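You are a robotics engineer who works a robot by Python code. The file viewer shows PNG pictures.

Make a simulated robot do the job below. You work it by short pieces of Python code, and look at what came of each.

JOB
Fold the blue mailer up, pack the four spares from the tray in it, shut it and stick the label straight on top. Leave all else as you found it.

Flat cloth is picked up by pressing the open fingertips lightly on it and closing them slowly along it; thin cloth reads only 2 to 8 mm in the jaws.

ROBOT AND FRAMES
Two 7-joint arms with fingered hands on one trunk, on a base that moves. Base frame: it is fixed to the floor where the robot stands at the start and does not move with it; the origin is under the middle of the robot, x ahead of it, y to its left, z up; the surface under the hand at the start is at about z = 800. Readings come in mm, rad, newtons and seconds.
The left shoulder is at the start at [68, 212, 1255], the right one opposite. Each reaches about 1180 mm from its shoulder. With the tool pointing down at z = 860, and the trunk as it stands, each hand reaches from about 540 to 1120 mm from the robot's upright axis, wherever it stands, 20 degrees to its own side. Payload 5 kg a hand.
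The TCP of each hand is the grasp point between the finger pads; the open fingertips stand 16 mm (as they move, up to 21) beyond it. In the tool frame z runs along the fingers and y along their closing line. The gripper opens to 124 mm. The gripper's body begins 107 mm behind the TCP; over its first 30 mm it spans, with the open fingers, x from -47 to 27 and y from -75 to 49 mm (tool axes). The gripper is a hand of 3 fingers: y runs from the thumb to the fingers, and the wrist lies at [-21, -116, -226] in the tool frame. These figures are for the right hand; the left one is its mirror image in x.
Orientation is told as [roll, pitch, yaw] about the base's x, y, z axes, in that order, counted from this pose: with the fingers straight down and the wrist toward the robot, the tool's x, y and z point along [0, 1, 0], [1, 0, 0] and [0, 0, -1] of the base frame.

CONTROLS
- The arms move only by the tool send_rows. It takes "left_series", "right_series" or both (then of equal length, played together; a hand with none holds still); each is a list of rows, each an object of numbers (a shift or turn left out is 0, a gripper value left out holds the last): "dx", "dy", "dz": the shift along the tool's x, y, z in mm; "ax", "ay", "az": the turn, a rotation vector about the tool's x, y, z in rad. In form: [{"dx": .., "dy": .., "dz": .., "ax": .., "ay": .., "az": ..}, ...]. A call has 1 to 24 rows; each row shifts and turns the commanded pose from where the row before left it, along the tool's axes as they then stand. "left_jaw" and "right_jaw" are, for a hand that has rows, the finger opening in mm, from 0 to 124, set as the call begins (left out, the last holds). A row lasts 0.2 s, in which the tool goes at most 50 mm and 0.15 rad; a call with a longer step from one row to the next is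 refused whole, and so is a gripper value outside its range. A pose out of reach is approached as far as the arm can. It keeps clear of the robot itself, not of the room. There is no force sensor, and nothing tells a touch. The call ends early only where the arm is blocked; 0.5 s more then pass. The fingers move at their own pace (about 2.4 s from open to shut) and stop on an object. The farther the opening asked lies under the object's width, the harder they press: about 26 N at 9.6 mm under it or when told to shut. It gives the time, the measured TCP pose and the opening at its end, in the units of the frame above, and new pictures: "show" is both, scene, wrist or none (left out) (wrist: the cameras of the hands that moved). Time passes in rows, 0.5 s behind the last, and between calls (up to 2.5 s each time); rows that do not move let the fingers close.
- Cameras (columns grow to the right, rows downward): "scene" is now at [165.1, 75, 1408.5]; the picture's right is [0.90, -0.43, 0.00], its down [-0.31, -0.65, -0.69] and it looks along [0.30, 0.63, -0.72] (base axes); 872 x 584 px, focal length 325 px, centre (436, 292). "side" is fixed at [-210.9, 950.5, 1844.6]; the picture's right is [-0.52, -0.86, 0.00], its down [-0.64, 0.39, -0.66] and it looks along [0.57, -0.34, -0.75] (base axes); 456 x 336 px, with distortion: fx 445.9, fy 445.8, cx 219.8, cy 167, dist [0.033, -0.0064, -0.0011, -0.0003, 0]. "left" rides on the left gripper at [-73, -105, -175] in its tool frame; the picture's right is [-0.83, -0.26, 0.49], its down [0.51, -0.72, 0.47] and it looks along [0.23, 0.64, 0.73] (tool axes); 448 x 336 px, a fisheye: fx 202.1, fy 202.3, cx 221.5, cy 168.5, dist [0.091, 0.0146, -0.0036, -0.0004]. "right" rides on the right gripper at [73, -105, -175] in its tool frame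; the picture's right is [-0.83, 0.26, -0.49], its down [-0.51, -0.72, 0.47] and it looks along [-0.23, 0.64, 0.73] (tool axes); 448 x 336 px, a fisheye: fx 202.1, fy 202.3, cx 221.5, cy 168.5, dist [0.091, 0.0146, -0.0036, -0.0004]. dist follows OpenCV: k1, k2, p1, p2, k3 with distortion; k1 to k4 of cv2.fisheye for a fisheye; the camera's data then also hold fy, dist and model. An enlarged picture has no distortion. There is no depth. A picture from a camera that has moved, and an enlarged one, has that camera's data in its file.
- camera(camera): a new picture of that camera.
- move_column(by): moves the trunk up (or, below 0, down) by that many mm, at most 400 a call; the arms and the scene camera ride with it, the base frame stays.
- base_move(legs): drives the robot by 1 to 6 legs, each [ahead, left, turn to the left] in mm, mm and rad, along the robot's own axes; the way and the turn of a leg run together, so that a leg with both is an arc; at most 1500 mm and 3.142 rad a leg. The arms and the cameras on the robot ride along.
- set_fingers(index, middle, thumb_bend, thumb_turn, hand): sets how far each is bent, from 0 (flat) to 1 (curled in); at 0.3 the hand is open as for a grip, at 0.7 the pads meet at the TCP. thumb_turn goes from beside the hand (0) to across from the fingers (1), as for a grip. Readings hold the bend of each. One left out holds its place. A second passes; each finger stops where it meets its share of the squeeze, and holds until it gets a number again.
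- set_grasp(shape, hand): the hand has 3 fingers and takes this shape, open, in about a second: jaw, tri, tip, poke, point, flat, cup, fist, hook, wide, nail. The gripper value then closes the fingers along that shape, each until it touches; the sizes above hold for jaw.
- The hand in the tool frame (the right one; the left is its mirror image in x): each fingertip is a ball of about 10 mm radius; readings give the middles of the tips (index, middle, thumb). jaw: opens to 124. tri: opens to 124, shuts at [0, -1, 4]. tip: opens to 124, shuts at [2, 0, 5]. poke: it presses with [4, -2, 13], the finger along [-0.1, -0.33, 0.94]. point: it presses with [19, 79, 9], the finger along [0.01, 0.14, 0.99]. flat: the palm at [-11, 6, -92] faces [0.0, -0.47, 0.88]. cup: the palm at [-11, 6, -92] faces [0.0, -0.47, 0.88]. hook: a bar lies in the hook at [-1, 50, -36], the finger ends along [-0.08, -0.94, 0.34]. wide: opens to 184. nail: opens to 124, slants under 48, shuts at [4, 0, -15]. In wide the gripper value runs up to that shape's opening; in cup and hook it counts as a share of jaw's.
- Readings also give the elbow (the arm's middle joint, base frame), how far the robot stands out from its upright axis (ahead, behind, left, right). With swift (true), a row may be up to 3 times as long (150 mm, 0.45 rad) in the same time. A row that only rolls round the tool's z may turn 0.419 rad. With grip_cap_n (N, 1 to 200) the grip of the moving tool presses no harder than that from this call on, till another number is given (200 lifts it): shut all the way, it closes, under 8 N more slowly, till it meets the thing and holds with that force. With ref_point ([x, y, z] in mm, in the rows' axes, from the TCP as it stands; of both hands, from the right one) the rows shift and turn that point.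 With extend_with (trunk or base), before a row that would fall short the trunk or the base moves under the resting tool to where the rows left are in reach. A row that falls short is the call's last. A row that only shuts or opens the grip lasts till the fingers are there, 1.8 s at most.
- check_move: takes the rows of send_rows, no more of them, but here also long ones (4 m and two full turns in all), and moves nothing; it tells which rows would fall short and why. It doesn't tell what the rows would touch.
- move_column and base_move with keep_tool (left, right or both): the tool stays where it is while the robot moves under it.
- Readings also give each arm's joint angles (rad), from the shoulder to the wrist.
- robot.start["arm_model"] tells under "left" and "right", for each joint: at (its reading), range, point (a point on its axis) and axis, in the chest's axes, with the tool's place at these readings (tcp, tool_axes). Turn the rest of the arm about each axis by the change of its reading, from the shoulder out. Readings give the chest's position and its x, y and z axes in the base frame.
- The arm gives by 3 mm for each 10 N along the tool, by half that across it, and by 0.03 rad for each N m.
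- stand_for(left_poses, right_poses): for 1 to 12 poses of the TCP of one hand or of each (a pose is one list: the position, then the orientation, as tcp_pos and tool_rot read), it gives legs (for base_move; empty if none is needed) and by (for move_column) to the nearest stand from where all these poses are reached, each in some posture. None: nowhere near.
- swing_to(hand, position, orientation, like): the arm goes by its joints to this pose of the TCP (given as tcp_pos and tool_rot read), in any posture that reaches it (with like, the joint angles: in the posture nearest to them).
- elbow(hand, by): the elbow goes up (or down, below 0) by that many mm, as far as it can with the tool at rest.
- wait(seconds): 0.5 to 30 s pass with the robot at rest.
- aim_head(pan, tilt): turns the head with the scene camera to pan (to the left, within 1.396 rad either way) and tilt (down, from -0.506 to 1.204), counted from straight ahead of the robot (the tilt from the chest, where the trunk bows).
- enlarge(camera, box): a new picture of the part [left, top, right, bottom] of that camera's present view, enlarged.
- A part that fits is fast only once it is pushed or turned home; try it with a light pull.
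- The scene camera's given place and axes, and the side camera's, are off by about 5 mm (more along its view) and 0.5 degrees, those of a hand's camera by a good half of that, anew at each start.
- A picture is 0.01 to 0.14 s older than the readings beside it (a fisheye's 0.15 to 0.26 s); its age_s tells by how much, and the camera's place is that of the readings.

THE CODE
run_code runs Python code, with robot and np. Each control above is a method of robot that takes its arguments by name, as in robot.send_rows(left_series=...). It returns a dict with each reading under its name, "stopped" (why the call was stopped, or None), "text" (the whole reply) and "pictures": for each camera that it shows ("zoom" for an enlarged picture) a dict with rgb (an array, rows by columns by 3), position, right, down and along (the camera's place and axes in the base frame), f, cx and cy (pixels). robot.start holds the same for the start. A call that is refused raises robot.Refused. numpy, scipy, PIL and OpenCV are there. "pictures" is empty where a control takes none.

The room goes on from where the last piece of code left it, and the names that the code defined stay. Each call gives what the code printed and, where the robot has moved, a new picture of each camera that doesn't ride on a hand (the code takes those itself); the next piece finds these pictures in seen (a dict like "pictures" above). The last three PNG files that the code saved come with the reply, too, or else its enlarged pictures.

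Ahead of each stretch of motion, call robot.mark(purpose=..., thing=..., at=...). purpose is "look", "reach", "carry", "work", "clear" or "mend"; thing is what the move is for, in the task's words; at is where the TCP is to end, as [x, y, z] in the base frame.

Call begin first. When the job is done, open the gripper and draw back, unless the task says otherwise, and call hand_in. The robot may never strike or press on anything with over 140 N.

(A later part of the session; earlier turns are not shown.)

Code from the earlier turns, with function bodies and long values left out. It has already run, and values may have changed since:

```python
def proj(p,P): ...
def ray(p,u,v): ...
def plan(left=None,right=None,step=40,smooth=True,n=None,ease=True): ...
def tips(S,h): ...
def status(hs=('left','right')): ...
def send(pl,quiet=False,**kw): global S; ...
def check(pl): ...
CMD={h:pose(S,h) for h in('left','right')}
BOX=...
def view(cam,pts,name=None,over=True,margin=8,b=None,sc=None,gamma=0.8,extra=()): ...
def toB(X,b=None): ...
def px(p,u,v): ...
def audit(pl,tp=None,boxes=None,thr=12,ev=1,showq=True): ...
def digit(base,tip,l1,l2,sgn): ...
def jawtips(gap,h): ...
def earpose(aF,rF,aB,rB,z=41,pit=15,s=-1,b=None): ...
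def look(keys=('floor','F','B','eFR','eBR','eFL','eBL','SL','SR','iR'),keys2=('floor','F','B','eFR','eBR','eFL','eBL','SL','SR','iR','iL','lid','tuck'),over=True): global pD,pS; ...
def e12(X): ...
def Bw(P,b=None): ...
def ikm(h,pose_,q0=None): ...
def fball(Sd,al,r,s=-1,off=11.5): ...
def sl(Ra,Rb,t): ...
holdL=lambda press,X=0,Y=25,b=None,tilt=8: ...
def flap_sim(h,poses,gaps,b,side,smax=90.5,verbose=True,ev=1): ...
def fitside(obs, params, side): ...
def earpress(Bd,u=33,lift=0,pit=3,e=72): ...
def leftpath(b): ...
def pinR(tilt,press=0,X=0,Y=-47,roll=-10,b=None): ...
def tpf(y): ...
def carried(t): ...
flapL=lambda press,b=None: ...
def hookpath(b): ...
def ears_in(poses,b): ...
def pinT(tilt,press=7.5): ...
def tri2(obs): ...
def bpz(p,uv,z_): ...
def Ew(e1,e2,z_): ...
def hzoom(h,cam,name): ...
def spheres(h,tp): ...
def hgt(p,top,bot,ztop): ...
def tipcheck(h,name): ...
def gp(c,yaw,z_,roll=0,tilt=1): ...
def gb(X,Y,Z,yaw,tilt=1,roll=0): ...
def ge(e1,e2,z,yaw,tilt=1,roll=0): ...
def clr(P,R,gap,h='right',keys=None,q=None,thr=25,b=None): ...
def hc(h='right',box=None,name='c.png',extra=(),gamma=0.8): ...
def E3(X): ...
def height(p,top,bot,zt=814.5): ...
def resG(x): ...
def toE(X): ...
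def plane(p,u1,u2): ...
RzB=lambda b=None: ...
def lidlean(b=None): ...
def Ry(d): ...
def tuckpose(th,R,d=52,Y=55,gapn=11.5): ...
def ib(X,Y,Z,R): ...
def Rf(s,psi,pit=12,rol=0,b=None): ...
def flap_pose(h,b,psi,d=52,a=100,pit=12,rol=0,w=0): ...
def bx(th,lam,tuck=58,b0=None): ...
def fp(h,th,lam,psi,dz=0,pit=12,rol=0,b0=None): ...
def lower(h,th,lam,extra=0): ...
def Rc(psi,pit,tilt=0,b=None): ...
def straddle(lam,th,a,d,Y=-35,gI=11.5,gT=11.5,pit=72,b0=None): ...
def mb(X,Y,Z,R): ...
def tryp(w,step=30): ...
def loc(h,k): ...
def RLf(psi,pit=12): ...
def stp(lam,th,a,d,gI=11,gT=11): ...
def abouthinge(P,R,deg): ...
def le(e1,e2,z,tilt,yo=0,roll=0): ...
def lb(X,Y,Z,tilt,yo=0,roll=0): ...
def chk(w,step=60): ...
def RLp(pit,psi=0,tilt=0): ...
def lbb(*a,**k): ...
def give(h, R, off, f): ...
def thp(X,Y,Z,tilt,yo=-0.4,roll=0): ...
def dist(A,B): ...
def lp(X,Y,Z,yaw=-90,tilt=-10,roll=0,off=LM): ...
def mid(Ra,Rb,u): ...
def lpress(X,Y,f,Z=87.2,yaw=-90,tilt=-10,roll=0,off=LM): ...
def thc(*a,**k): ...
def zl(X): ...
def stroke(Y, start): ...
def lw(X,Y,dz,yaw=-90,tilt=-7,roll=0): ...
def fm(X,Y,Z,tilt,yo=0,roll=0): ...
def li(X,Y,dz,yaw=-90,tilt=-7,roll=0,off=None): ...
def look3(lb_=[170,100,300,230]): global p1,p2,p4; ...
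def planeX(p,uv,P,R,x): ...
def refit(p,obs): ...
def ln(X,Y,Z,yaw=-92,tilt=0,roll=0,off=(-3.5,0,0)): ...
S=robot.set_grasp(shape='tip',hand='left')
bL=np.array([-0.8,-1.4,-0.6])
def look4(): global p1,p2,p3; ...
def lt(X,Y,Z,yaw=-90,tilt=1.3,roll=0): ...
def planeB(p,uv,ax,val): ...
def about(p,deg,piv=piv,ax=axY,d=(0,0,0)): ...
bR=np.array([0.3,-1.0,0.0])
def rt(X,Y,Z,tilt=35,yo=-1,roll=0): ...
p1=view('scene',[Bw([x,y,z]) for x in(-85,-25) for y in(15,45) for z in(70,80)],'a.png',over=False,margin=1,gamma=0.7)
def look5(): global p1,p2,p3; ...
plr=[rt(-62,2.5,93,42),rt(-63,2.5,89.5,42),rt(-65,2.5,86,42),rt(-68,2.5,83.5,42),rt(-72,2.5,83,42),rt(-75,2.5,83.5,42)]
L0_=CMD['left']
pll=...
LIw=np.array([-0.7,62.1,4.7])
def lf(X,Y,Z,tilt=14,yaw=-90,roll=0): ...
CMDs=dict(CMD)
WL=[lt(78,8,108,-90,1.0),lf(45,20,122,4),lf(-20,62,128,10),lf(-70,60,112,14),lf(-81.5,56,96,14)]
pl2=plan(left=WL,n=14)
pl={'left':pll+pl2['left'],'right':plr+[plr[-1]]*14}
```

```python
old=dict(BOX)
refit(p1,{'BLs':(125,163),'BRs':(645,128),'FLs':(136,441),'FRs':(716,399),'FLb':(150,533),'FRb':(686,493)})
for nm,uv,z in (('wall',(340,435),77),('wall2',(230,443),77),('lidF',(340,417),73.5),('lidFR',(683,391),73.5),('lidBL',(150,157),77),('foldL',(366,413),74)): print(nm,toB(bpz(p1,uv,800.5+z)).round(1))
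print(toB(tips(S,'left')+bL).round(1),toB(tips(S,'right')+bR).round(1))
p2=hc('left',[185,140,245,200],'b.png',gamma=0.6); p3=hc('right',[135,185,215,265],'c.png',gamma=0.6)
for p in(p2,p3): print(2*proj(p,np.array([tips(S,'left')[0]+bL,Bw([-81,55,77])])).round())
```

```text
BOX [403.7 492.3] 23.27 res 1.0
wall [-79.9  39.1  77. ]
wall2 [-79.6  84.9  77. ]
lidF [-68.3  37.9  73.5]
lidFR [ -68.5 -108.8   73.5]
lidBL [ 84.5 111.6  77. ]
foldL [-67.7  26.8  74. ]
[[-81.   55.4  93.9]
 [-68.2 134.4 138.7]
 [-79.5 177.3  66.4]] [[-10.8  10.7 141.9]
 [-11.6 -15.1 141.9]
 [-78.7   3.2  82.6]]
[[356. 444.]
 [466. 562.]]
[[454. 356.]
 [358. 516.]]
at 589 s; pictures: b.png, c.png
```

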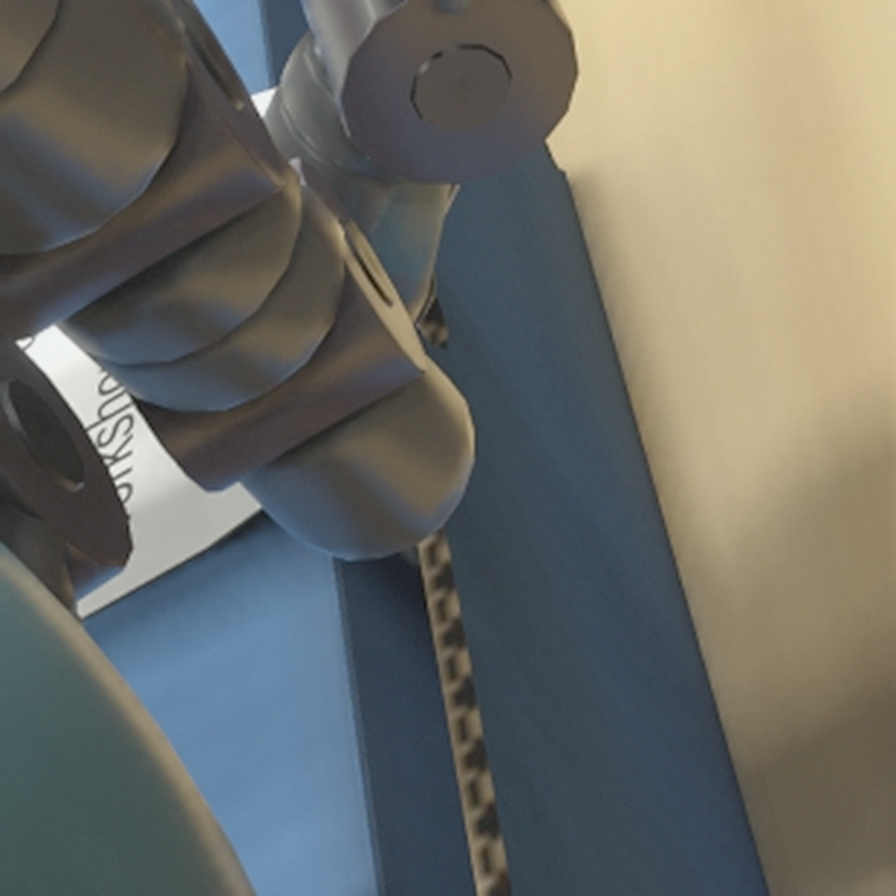

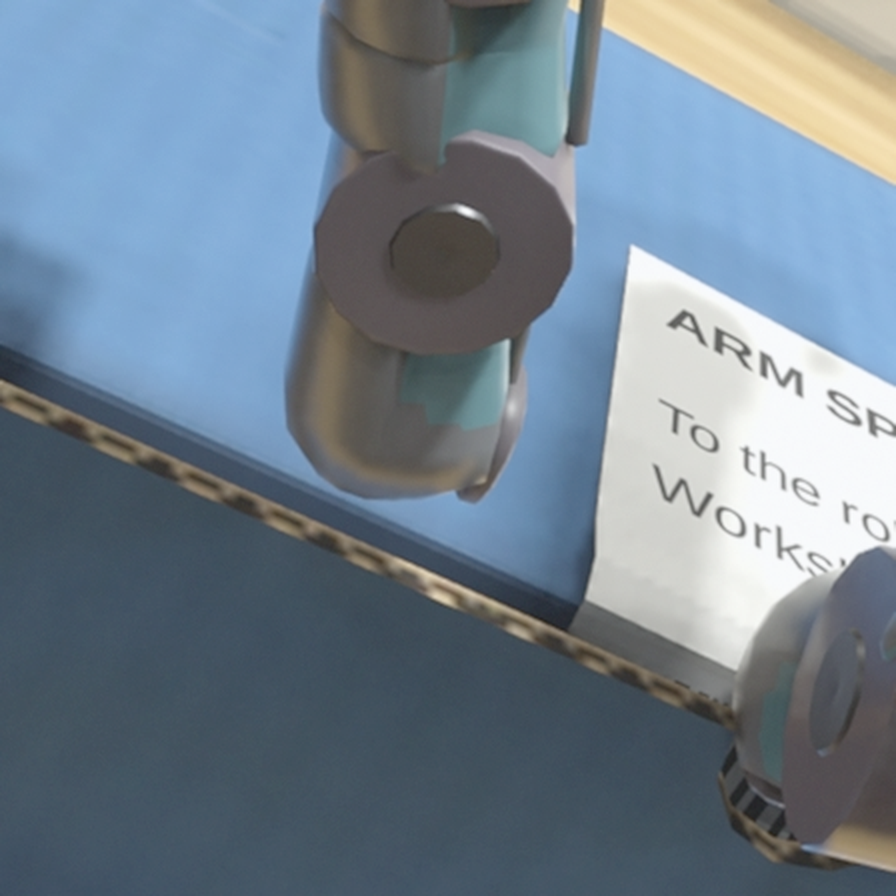

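```python
P,R=CMD['left']; dB=lambda *d: RzB()@np.array(d,float)
pll=[(P+dB(*d),R) for d in((1.5,0,-2.5),(2.6,0,-6),(3,0.6,-9),(3,1.8,-12),(3,3,-15),(3,3.8,-17))]
plr=[rt(x,3.0,82.3,42) for x in(-77.5,-76,-74,-72.5,-71,-69,-66.5,-64.5)]
pll+= [pll[-1]]*2
robot.mark(purpose='mend',thing='lid',at=plr[-1][0].round().tolist())
send({'left':pll,'right':plr})
print(toB(tips(S,'left')+bL).round(1),toB(tips(S,'right')+bR).round(1))
def look6():
    global p1,p2,p3
    p1=view('scene',[Bw([x,y,z]) for x in(-90,100) for y in(-135,135) for z in(0,130)],'a.png',over=False,margin=3,gamma=0.7)
    p2=hc('left',[170,100,270,200],'b.png',gamma=0.6); p3=hc('right',[130,190,250,310],'c.png',gamma=0.6)
look6()
```

```text
left P [282.8 573.1 870.6] err [-0.8 -1.1  1. ] [-0.2 -0.4  0.1] gap 102.5 bend [0.35, 0.93, 0.37, 0.98] elb [-112.4, 963.3, 1207.7] 
   tips [[307.5, 515.3, 882.4], [287.0, 594.4, 924.9], [259.9, 628.8, 852.2]] tool [[0.6, 63.8, 4.2], [12.3, -4.0, -57.0], [0.2, -62.9, 2.9]] 
   q [1.255, 0.899, -1.581, 1.799, 1.951, -0.578, -1.045]
right P [369.8 482.3 916.4] err [-2.3 -0.2  0.6] [-0.2  0.6 -0.2] gap 71.4 bend [0.48, 0.48, 0.46, 1.0] elb [-41.0, -12.8, 922.5] 
   tips [[399.6, 505.1, 941.7], [409.4, 481.2, 941.7], [338.8, 469.2, 882.4]] tool [[9.9, 43.9, 4.9], [-15.9, 44.0, 5.0], [-0.5, -47.7, 3.3]] 
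   q [0.244, 0.424, -0.679, 2.089, 2.485, 0.874, -2.129]
[[-80.6  58.2  81.3]
 [-68.2 139.  123.8]
 [-79.5 181.3  51.1]] [[  1.2  12.4 141.2]
 [  0.8 -13.4 141.2]
 [-68.8   3.4  81.9]]
at 591 s; pictures: scene, side, a.png, b.png, c.png
```

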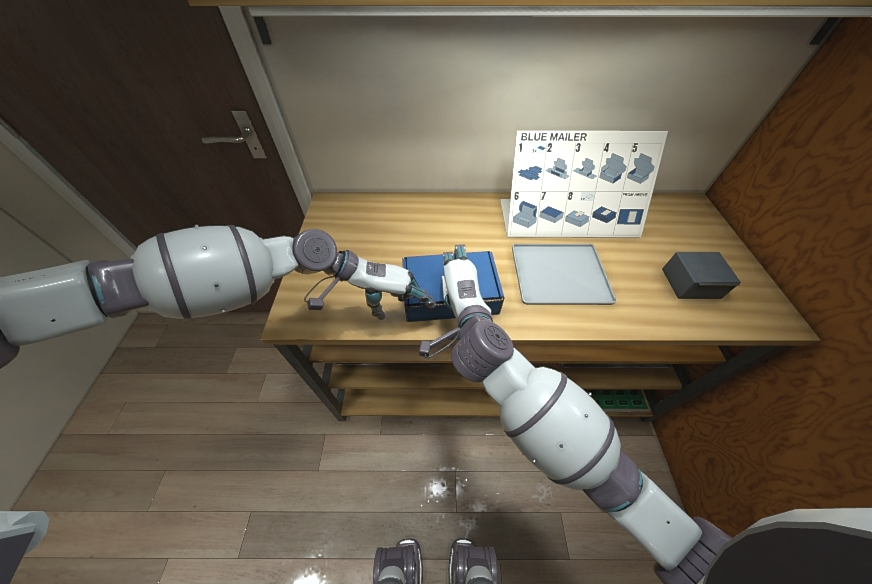

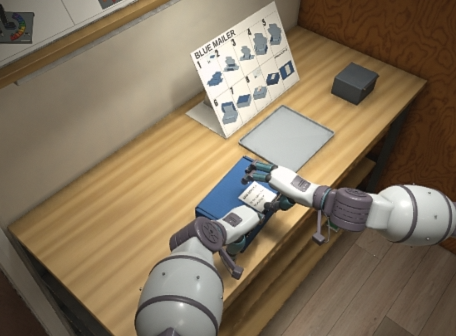

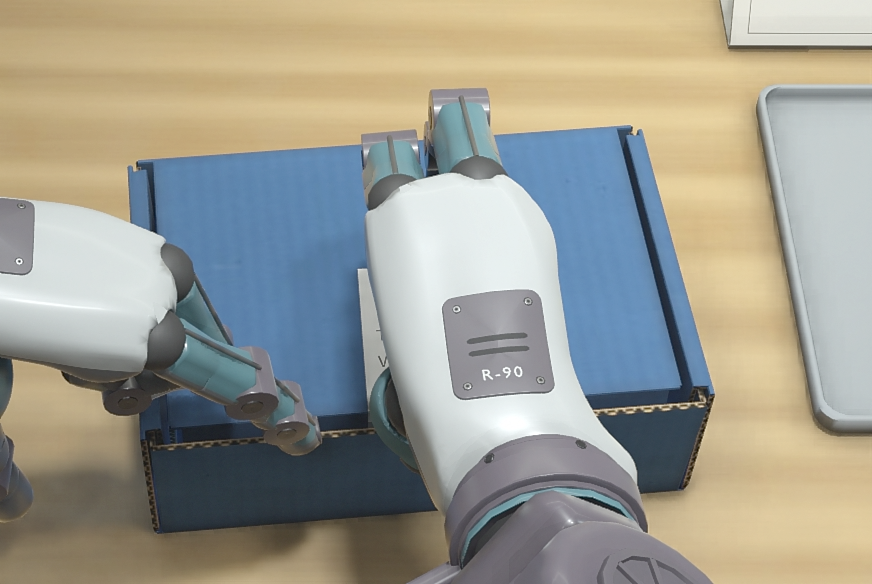

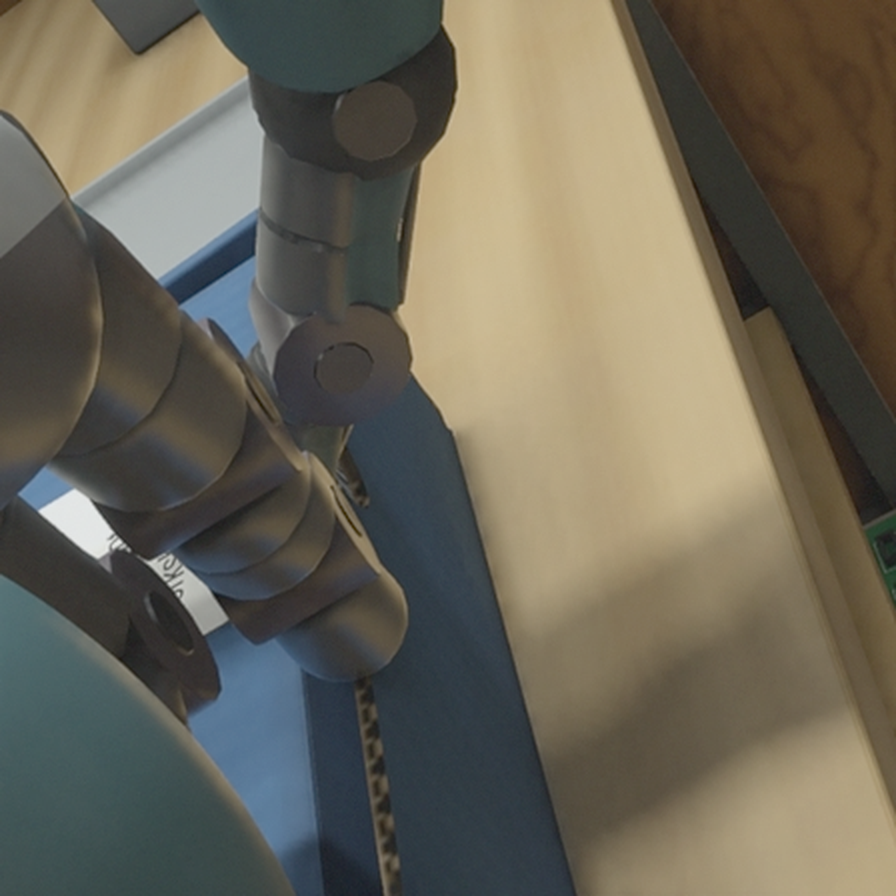

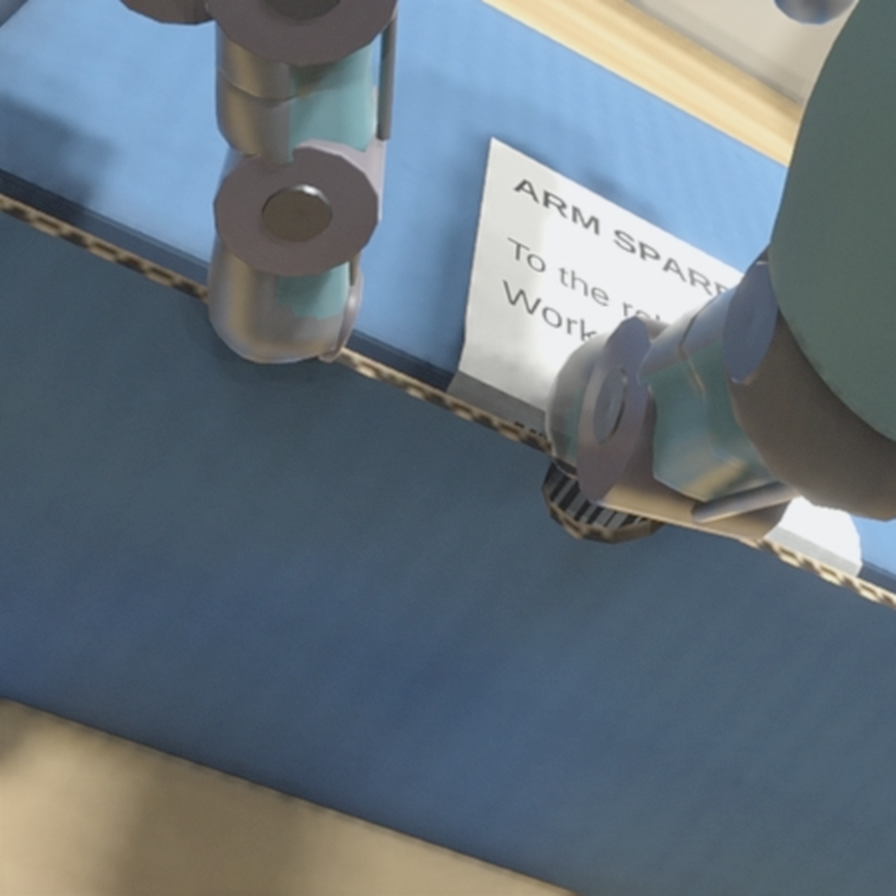

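```python
P,R=CMD['left']
send({'left':[(P+dB(0.7,1,-3),R),(P+dB(1.2,2,-6),R)]}); status(('right',))
print(toB(tips(S,'left')+bL).round(1),toB(tips(S,'right')+bR).round(1))
look6()
```

```text
left P [284.5 575.7 870.1] err [ 0.6 -0.8  6.5] [-1.1 -0.9  0.1] gap 104.5 bend [0.34, 0.93, 0.37, 0.98] elb [-112.9, 963.2, 1206.4] 
   tips [[308.8, 516.2, 882.9], [288.3, 597.7, 924.1], [261.8, 631.2, 850.7]] tool [[-0.3, 65.4, 4.6], [12.3, -4.0, -57.0], [0.2, -62.9, 2.9]] 
   q [1.243, 0.899, -1.576, 1.785, 1.99, -0.576, -1.093]
right P [369.3 481.9 915. ] err [-2.8 -0.6 -0.8] [-0.3  0.4 -0.1] gap 69.6 bend [0.48, 0.48, 0.48, 1.0] elb [-38.4, -10.6, 923.0] 
   tips [[399.0, 504.7, 940.4], [408.9, 480.9, 940.5], [339.0, 469.3, 881.5]] tool [[9.9, 43.9, 4.9], [-15.9, 44.0, 5.0], [-0.2, -46.8, 3.3]] 
   q [0.243, 0.424, -0.679, 2.086, 2.482, 0.871, -2.128]
[[-79.   58.5  81.8]
 [-65.7 141.5 123. ]
 [-76.8 182.7  49.6]] [[  0.5  12.3 139.9]
 [  0.1 -13.5 140. ]
 [-68.7   3.4  81. ]]
at 592 s; pictures: scene, side, a.png, b.png, c.png
```

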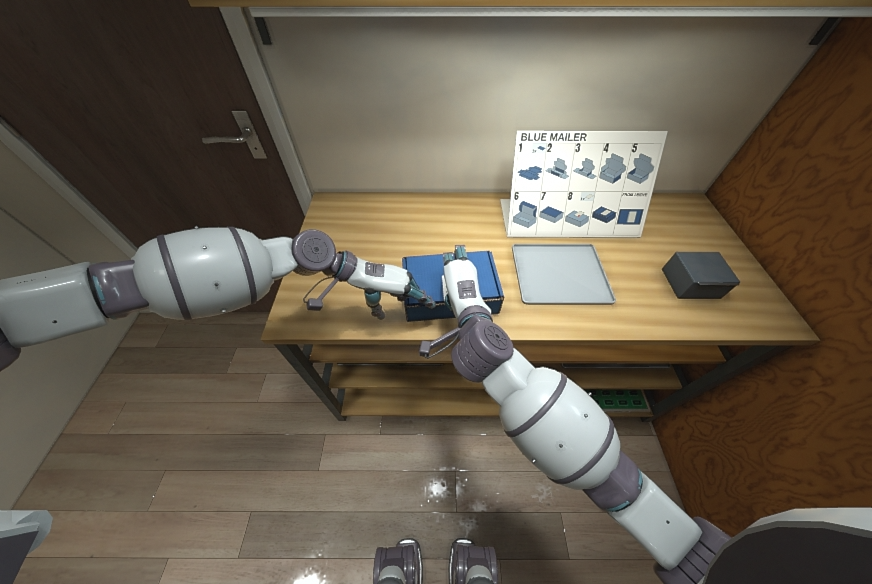

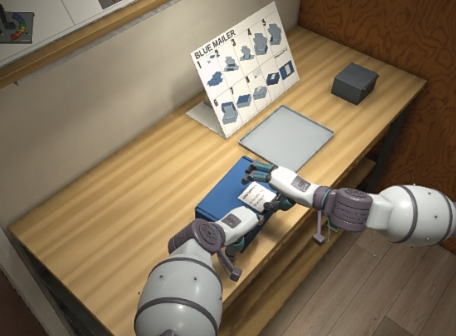

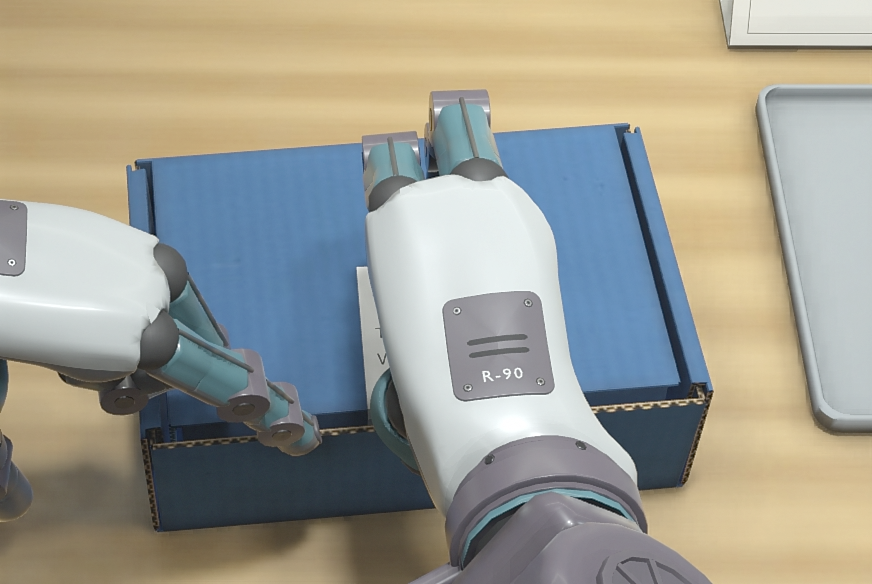

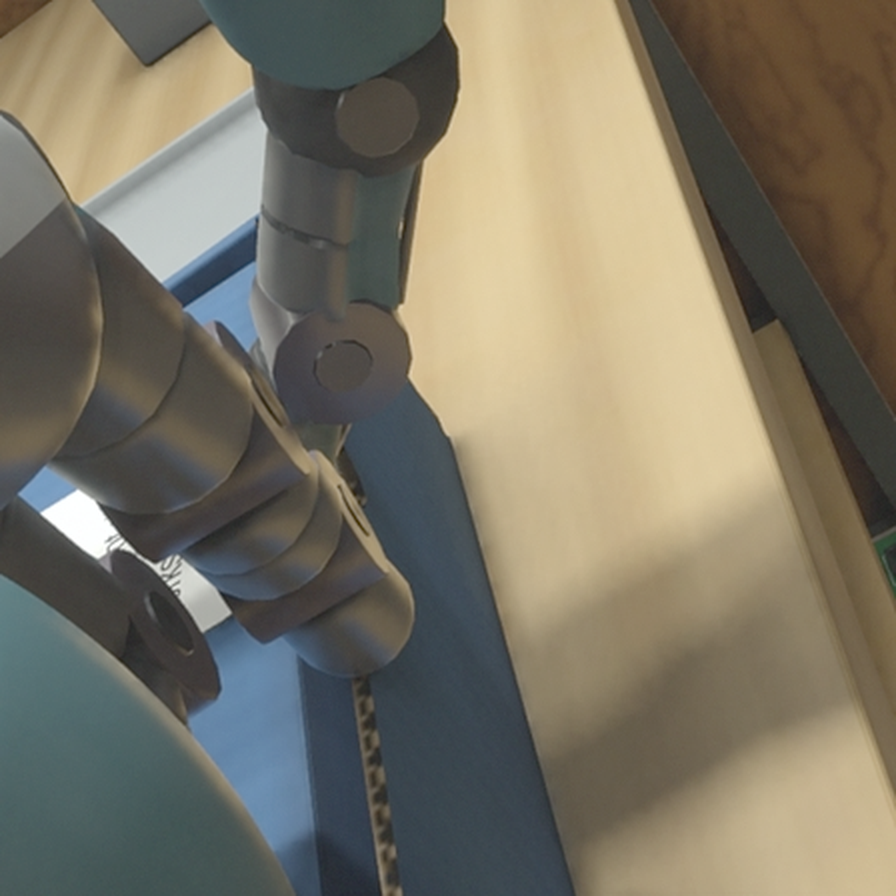

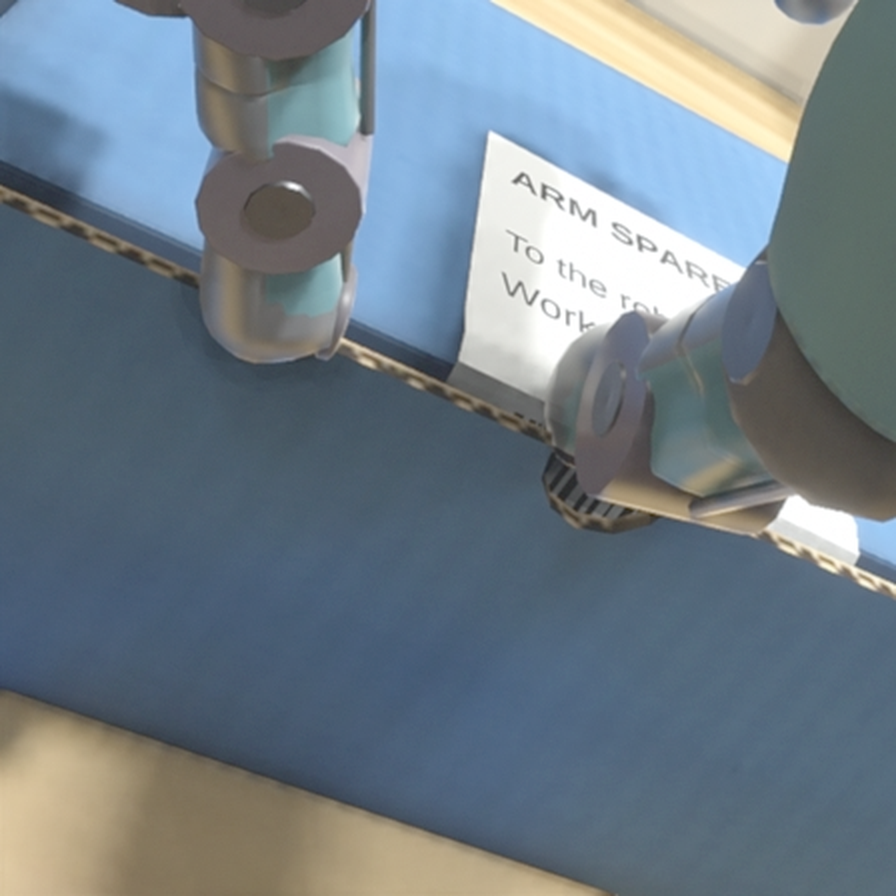

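```python
plr=[rt(-62.7,3,82.3,42)]+[rt(-62.3+0.08*d,3,82.3+d,42) for d in(1.5,3.5,6,8.5,11,13)]
robot.mark(purpose='mend',thing='lid',at=plr[-1][0].round().tolist())
send({'right':plr}); status(('left',))
print(toB(tips(S,'left')+bL).round(1),toB(tips(S,'right')+bR).round(1))
look6()
```

```text
right P [375.  484.1 929.7] err [-0.1  0.4  0.9] [-0.   0.1 -0.1] gap 68.8 bend [0.48, 0.48, 0.48, 1.0] elb [-31.8, -11.3, 923.3] 
   tips [[404.6, 506.8, 955.4], [414.4, 483.0, 955.3], [346.7, 472.4, 897.0]] tool [[9.9, 43.9, 4.9], [-15.9, 44.0, 5.0], [-0.2, -44.7, 3.9]] 
   q [0.264, 0.429, -0.677, 2.096, 2.501, 0.885, -2.138]
left P [284.6 575.9 869.7] err [ 0.7 -0.6  6.1] [-1.1 -1.   0.1] gap 103.6 bend [0.35, 0.93, 0.37, 0.98] elb [-115.5, 965.2, 1209.0] 
   tips [[308.1, 519.2, 881.4], [288.2, 597.9, 923.7], [261.9, 631.3, 850.2]] tool [[0.0, 62.3, 5.0], [12.3, -4.0, -57.0], [0.2, -62.9, 2.9]] 
   q [1.241, 0.901, -1.574, 1.787, 1.991, -0.572, -1.096]
[[-78.5  61.5  80.3]
 [-65.6 141.7 122.6]
 [-76.6 182.8  49.1]] [[  6.4  12.  154.9]
 [  6.1 -13.8 154.8]
 [-60.4   3.2  96.5]]
at 594 s; pictures: scene, side, a.png, b.png, c.png
```

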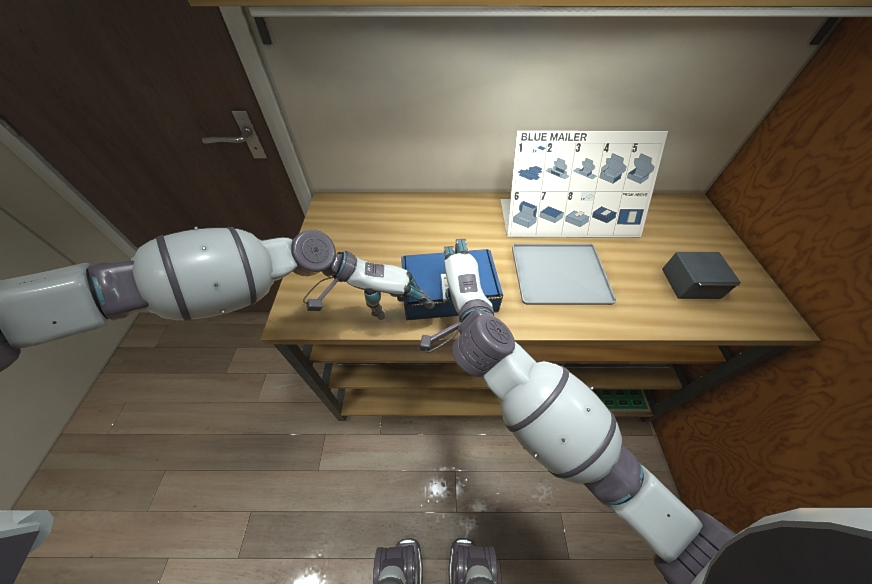

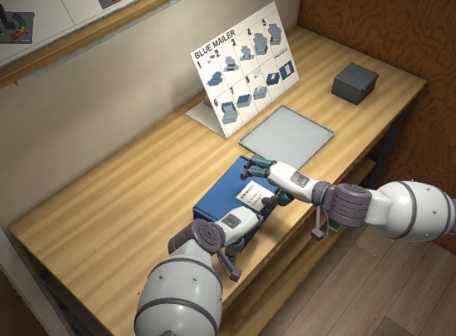

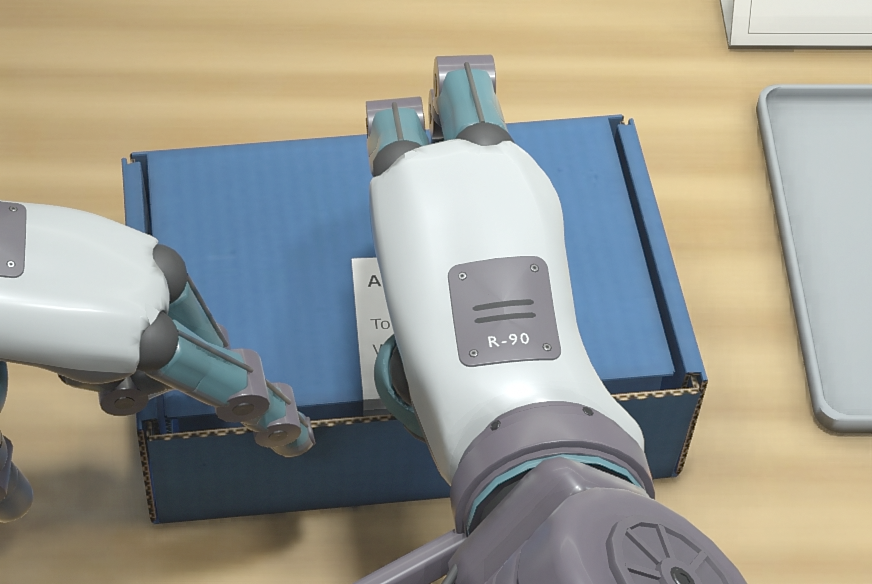

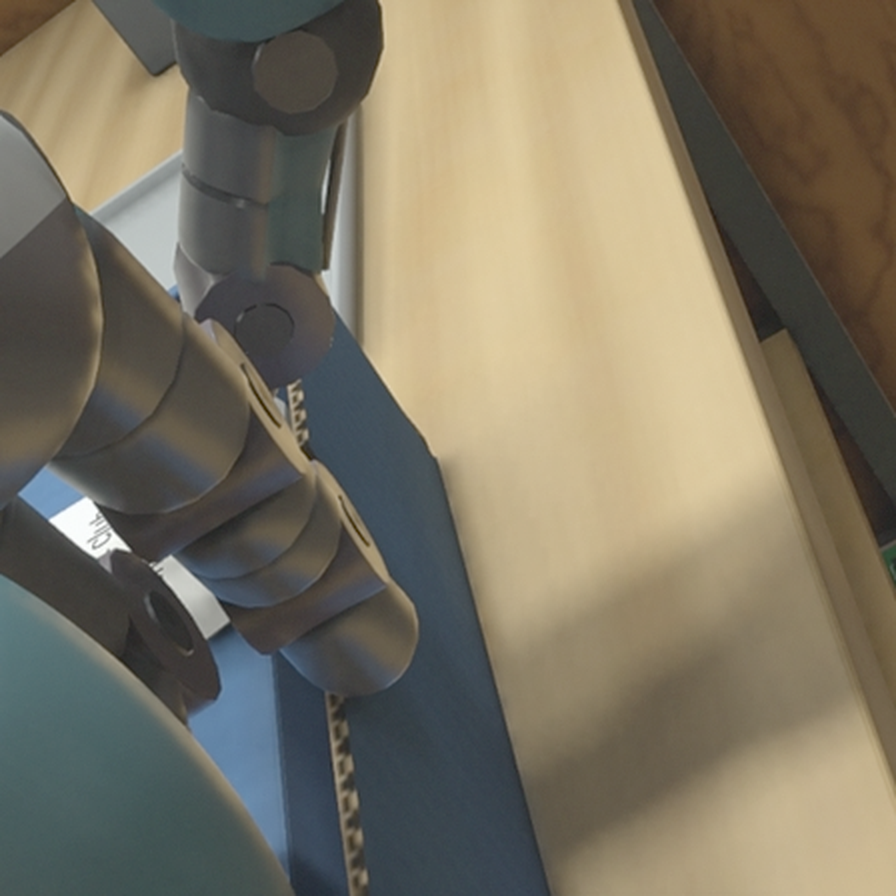

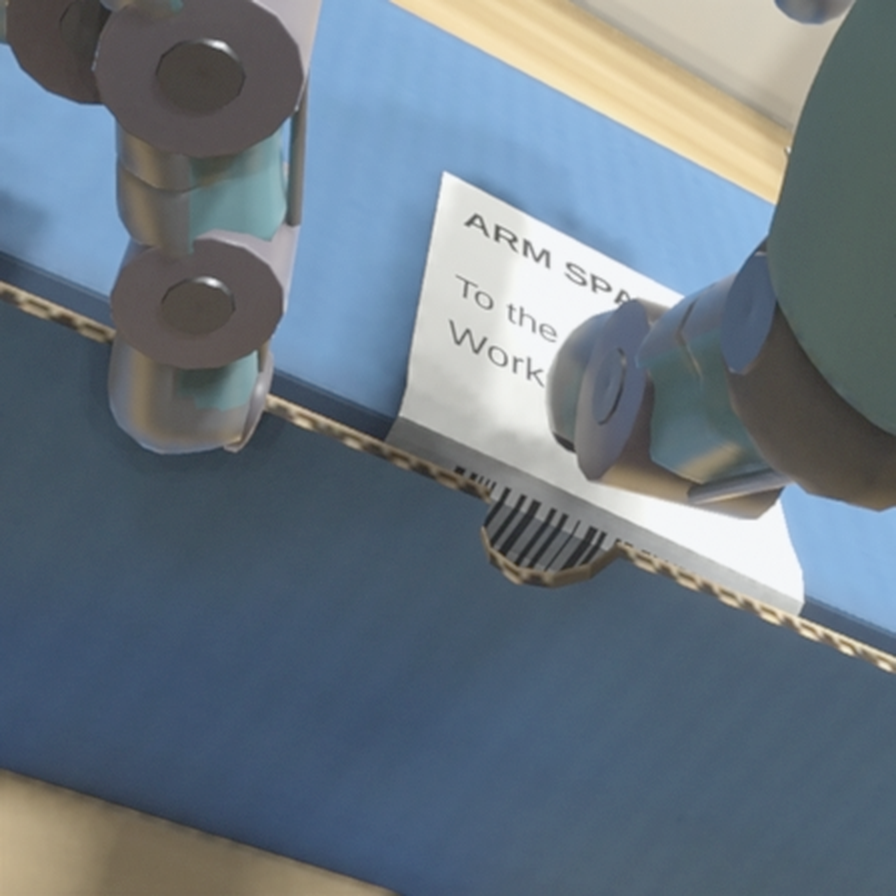

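```python
P,R=CMD['left']
pll=[(P+dB(*d),R) for d in((0,-1.5,5),(0,-3,11),(2,-5,16),(5,-6,18),(6.5,-6,17))]
plr=[rt(x,4,z,42) for x,z in((-63,95.5),(-66,95),(-69,93.5),(-71,91),(-71.5,88))]
robot.mark(purpose='mend',thing='blue mailer',at=pll[-1][0].round().tolist())
send({'left':pll,'right':plr})
look6(); p2=hc('left',[185,140,245,200],'b.png',gamma=0.6)
print(toB(tips(S,'left')+bL).round(1),toB(tips(S,'right')+bR).round(1))
```

```text
left P [292.6 572.6 879.9] err [ 0.4 -1.  -0.7] [ 0.2 -0.1  0.1] gap 103.8 bend [0.35, 0.93, 0.37, 0.98] elb [-104.1, 965.2, 1217.0] 
   tips [[316.2, 515.6, 889.9], [297.1, 593.4, 934.3], [269.7, 628.5, 862.1]] tool [[0.0, 62.3, 5.0], [12.3, -4.0, -57.0], [0.2, -62.9, 2.9]] 
   q [1.283, 0.885, -1.592, 1.792, 1.944, -0.59, -1.018]
right P [365.3 478.9 921.2] err [ 0.  -1.7 -0.3] [-0.   0.1 -0.1] gap 69.2 bend [0.48, 0.48, 0.48, 1.0] elb [-44.5, -15.1, 924.3] 
   tips [[394.9, 501.6, 946.9], [404.7, 477.8, 946.8], [337.0, 467.2, 888.5]] tool [[9.9, 43.9, 4.9], [-15.9, 44.0, 5.0], [-0.2, -44.7, 3.9]] 
   q [0.232, 0.429, -0.674, 2.105, 2.473, 0.873, -2.128]
[[-72.4  55.   88.8]
 [-59.3 134.1 133.2]
 [-70.6 177.1  61. ]] [[ -4.5  11.  146.4]
 [ -4.9 -14.8 146.3]
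 [-71.3   2.3  88. ]]
at 596 s; pictures: scene, side, a.png, c.png, b.png
```

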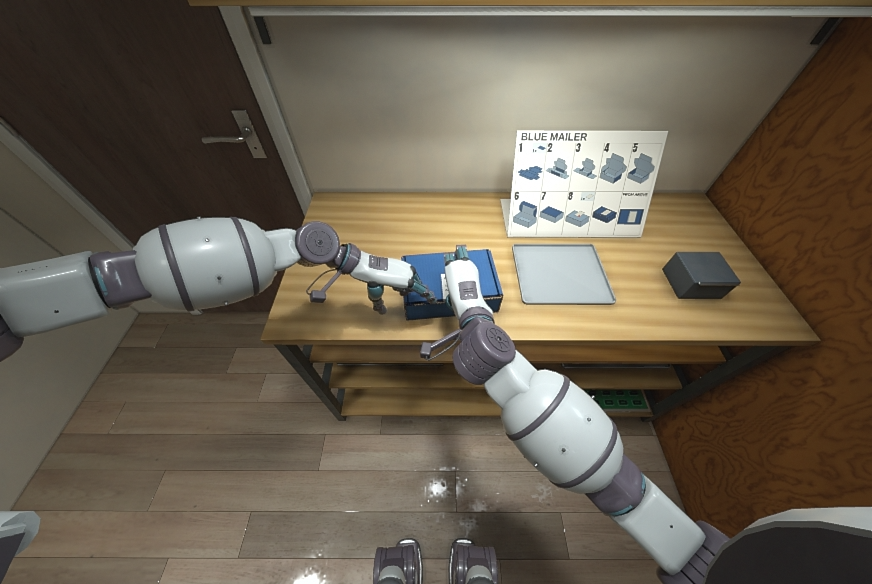

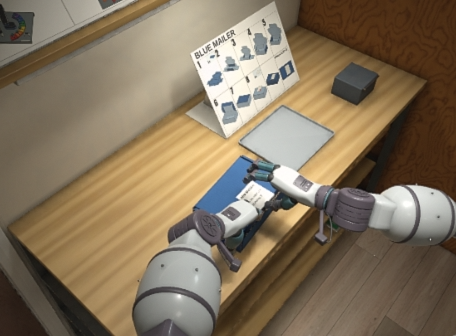

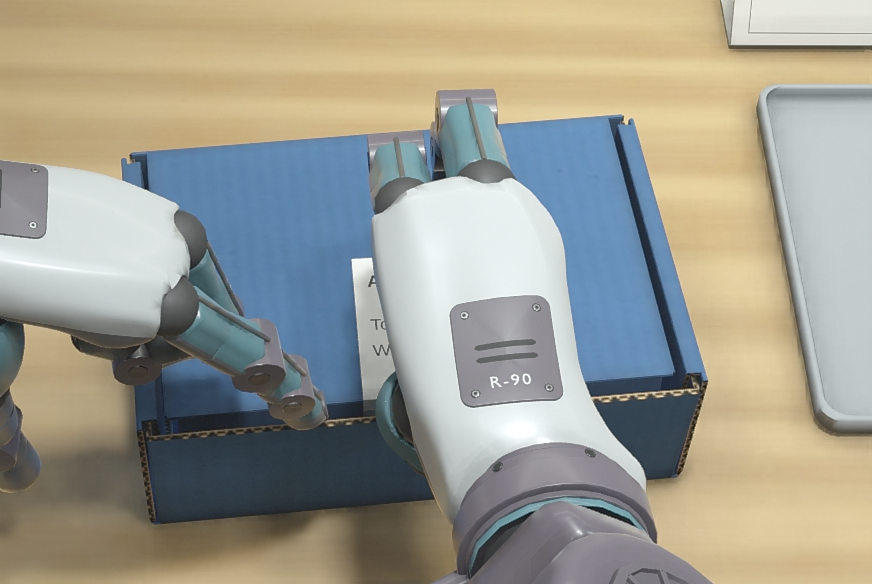

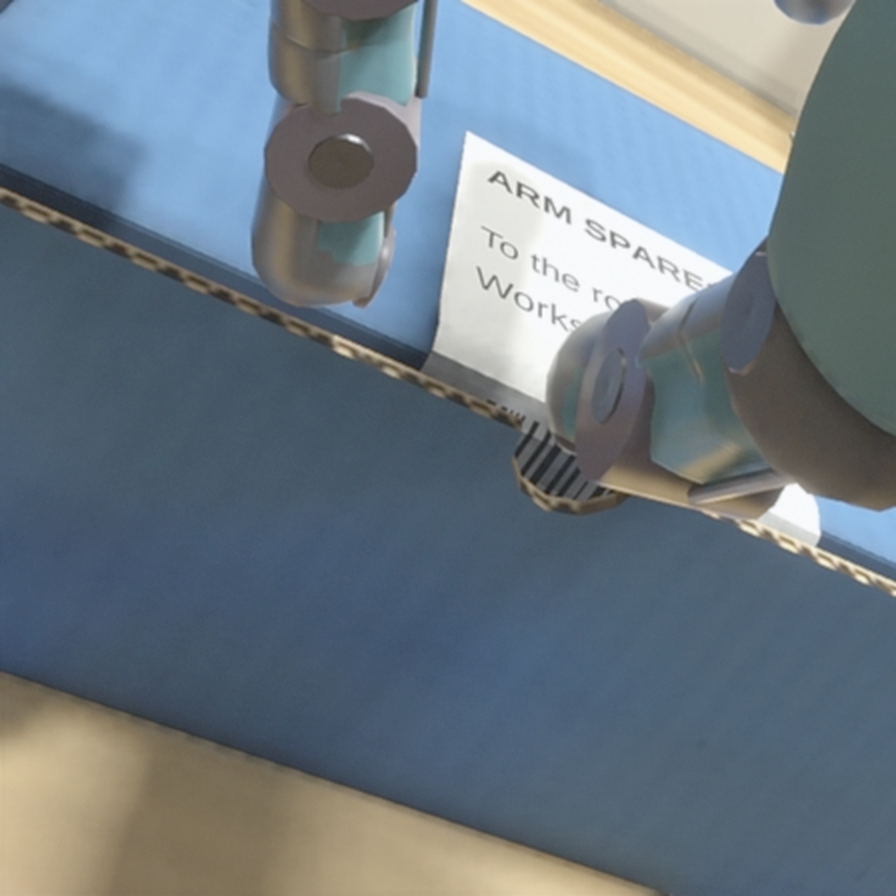

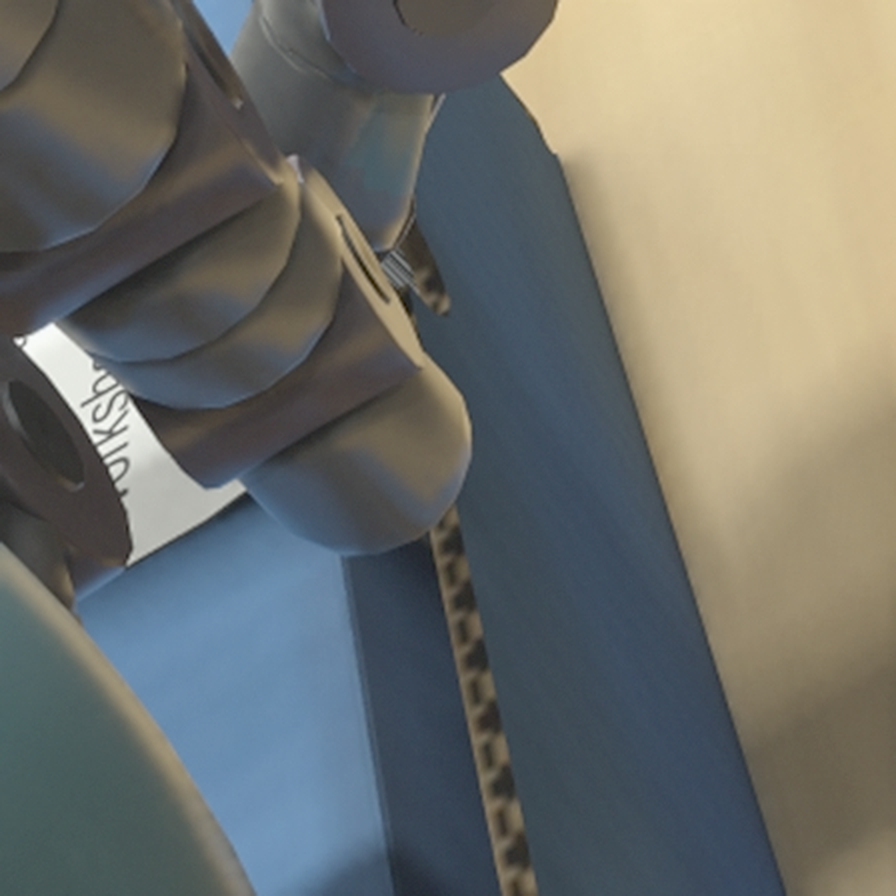

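```python
refit(p1,{'BLs':(122,159),'BRs':(635,119),'FLs':(137,433),'FRs':(707,380),'FLb':(152,523),'FRb':(678,477)})
def planeof(p,a,b):
    o,d1=ray(p,*px(p,*a)); _,d2=ray(p,*px(p,*b)); n=np.cross(d1,d2); return o,n/np.linalg.norm(n)
def line2(pa,a1,a2,pb,b1,b2,Y):
    (o1,n1),(o2,n2)=planeof(pa,a1,a2),planeof(pb,b1,b2); ny=RzB()[:,1]
    return toB(np.linalg.solve(np.array([n1,n2,ny]),[n1@o1,n2@o2,ny@Bw([0,Y,0])]))
print('wall',line2(p2,(447,520),(518,890),p3,(5,196),(345,349),55).round(1))
print('lid',line2(p2,(342,560),(388,890),p3,(0,163),(425,348),55).round(1))
X,e=tri2([(p2,(366,450)),(p3,(318,240))]); print('ball',toB(X).round(1),e,(toB(tips(S,'left')+bL)[0]).round(1))
print('wall scene',toB(bpz(p1,(340,420),877)).round(1),'lid',toB(bpz(p1,(340,403),874)).round(1),'fold',toB(bpz(p1,(362,400),875)).round(1),'notchL',planeB(p3,(515,432),0,-80).round(1),'notchR',planeB(p3,(628,492),0,-80).round(1))
print(toB(tips(S,'right')+bR).round(1))
```

```text
BOX [409.3 497.9] 24.25 res 1.6
wall [-77.7  55.   71.8]
lid [-64.6  55.   68.6]
ball [-79.6  54.3  87.5] 0.7966666919684311 [-78.9  53.4  88.8]
wall scene [-78.1  38.4  76.5] lid [-67.2  37.1  73.5] fold [-67.3  27.7  74.5] notchL [-80.   13.   71.7] notchR [-80.   -8.7  69.9]
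[[-11.7   8.2 146.4]
 [-12.5 -17.5 146.3]
 [-78.7   0.6  88. ]]
at 596 s; pictures: none, as the robot has not moved
```

```python
for nm,a,b in(('foldL',(362,400),(433,350)),('farL',(352,259),(467,131))):
    X,e=tri2([(p1,a),(p3,b)]); print(nm,toB(X).round(1),round(e,1))
print('wall s/r',line2(p1,(170,435),(360,418),p3,(5,196),(345,349),55).round(1))
print('wall s/l',line2(p1,(170,435),(360,418),p2,(447,520),(518,890),55).round(1))
print('bottom s/r',line2(p1,(152,523),(430,499),p3,(0,670),(400,805),55).round(1))
print('bottom s/l',line2(p1,(152,523),(430,499),p2,(560,160),(782,890),55).round(1))
print('bottom r/l',line2(p3,(0,670),(400,805),p2,(560,160),(782,890),55).round(1))
print(toB(p2['position']).round(),toB(p3['position']).round(),toB(p1['position']).round())
p5=hc('right',None,'c.png',gamma=0.7); p4=view('side',[Bw([x,y,z]) for x in(-85,80) for y in(-125,125) for z in(0,80)],'b.png',over=False,margin=3)
```

```text
foldL [-63.6  26.5  68.6] 0.7
farL [13.1 22.1 72.1] 0.2
wall s/r [-72.1  55.   68.2]
wall s/l [-84.5  55.   86. ]
bottom s/r [-65.1  55.  -12.8]
bottom s/l [-75.5  55.    3.9]
bottom r/l [-72.8  55.   -4.4]
[-146.  258.  222.] [-242.   85.  179.] [-526.   96.  724.]
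at 596 s; pictures: c.png, b.png
```

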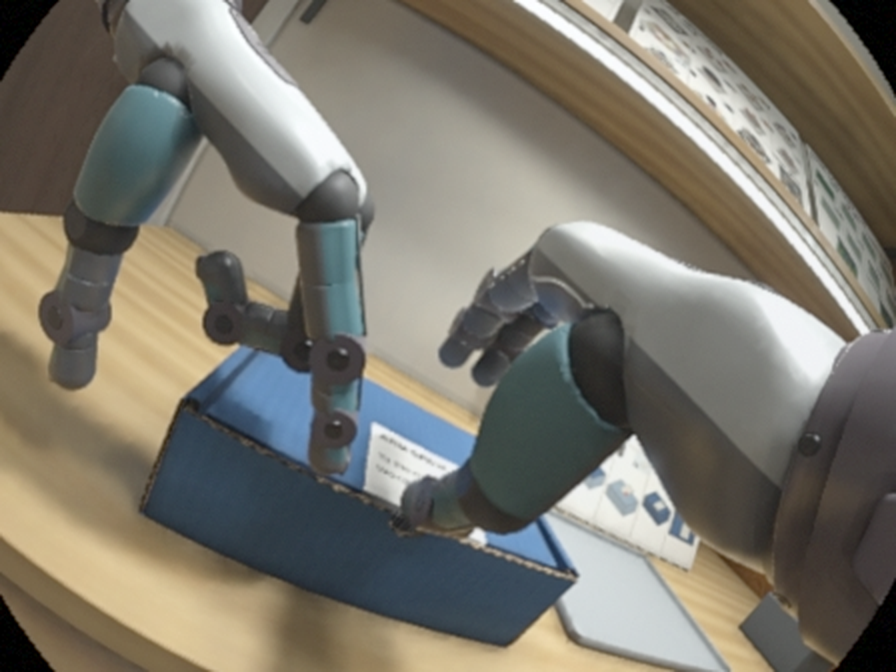

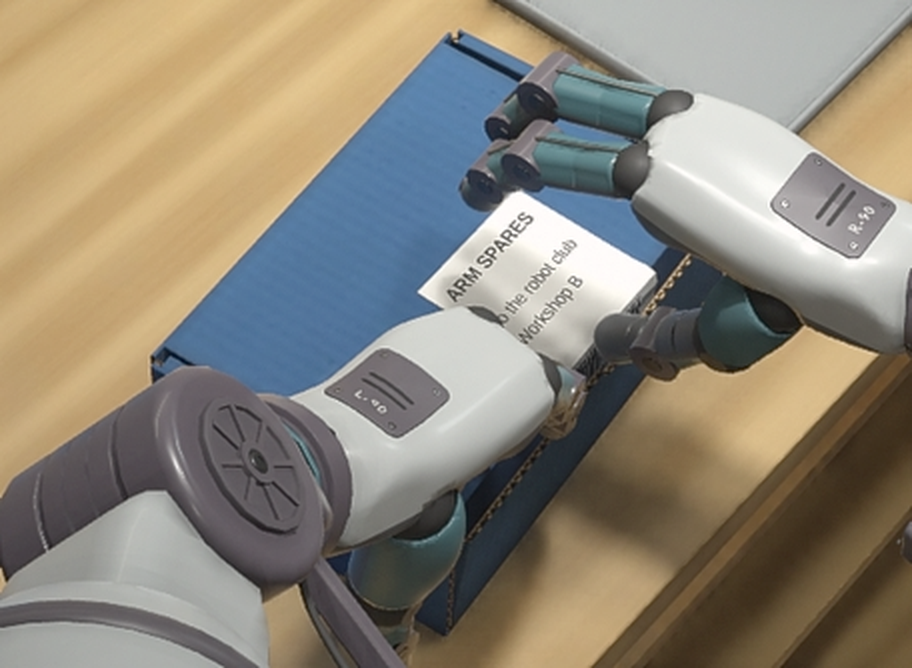

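```python
P,R=CMD['left']
pll=[(P+dB(*d),R) for d in((2,0,-2),(3,0,-5),(3.2,0.5,-8),(3.2,1.3,-11),(3.2,2,-14),(3.2,2.6,-16.5))]; pll+=[pll[-1]]*3
plr=[rt(x,3,z,42) for x,z in((-77,86),(-75,83),(-73,80.5),(-71,79),(-69,78.5),(-67,78.5),(-64.5,78.5),(-62,78.7),(-60,79))]
robot.mark(purpose='mend',thing='lid',at=plr[-1][0].round().tolist())
send({'left':pll,'right':plr})
print(toB(tips(S,'left')+bL).round(1),toB(tips(S,'right')+bR).round(1))
look6()
```

```text
left P [295.7 575.9 869.4] err [ 1.6 -1.4  5.3] [-1.  -0.7  0.5] gap 104.7 bend [0.34, 0.93, 0.37, 0.98] elb [-106.6, 960.4, 1203.7] 
   tips [[320.0, 518.2, 881.3], [299.4, 597.9, 923.4], [272.6, 631.2, 850.1]] tool [[-0.1, 63.5, 4.9], [12.3, -4.0, -57.0], [0.2, -62.9, 2.9]] 
   q [1.25, 0.881, -1.571, 1.759, 1.998, -0.583, -1.093]
right P [377.6 487.6 914.5] err [-4.3 -1.8  2. ] [-0.3  0.9 -0.2] gap 71.6 bend [0.48, 0.48, 0.46, 1.0] elb [-25.9, -11.2, 926.1] 
   tips [[407.2, 510.9, 939.6], [417.4, 487.2, 939.6], [346.6, 474.9, 879.9]] tool [[9.9, 43.9, 4.9], [-15.9, 44.0, 5.0], [0.4, -48.0, 4.1]] 
   q [0.269, 0.431, -0.684, 2.066, 2.513, 0.857, -2.129]
[[-74.4  54.2  80.2]
 [-60.4 135.3 122.3]
 [-71.2 176.7  49. ]] [[  3.3  11.7 139.1]
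 [  2.9 -14.1 139.1]
 [-66.7   3.7  79.4]]
at 598 s; pictures: scene, side, a.png, b.png, c.png
```

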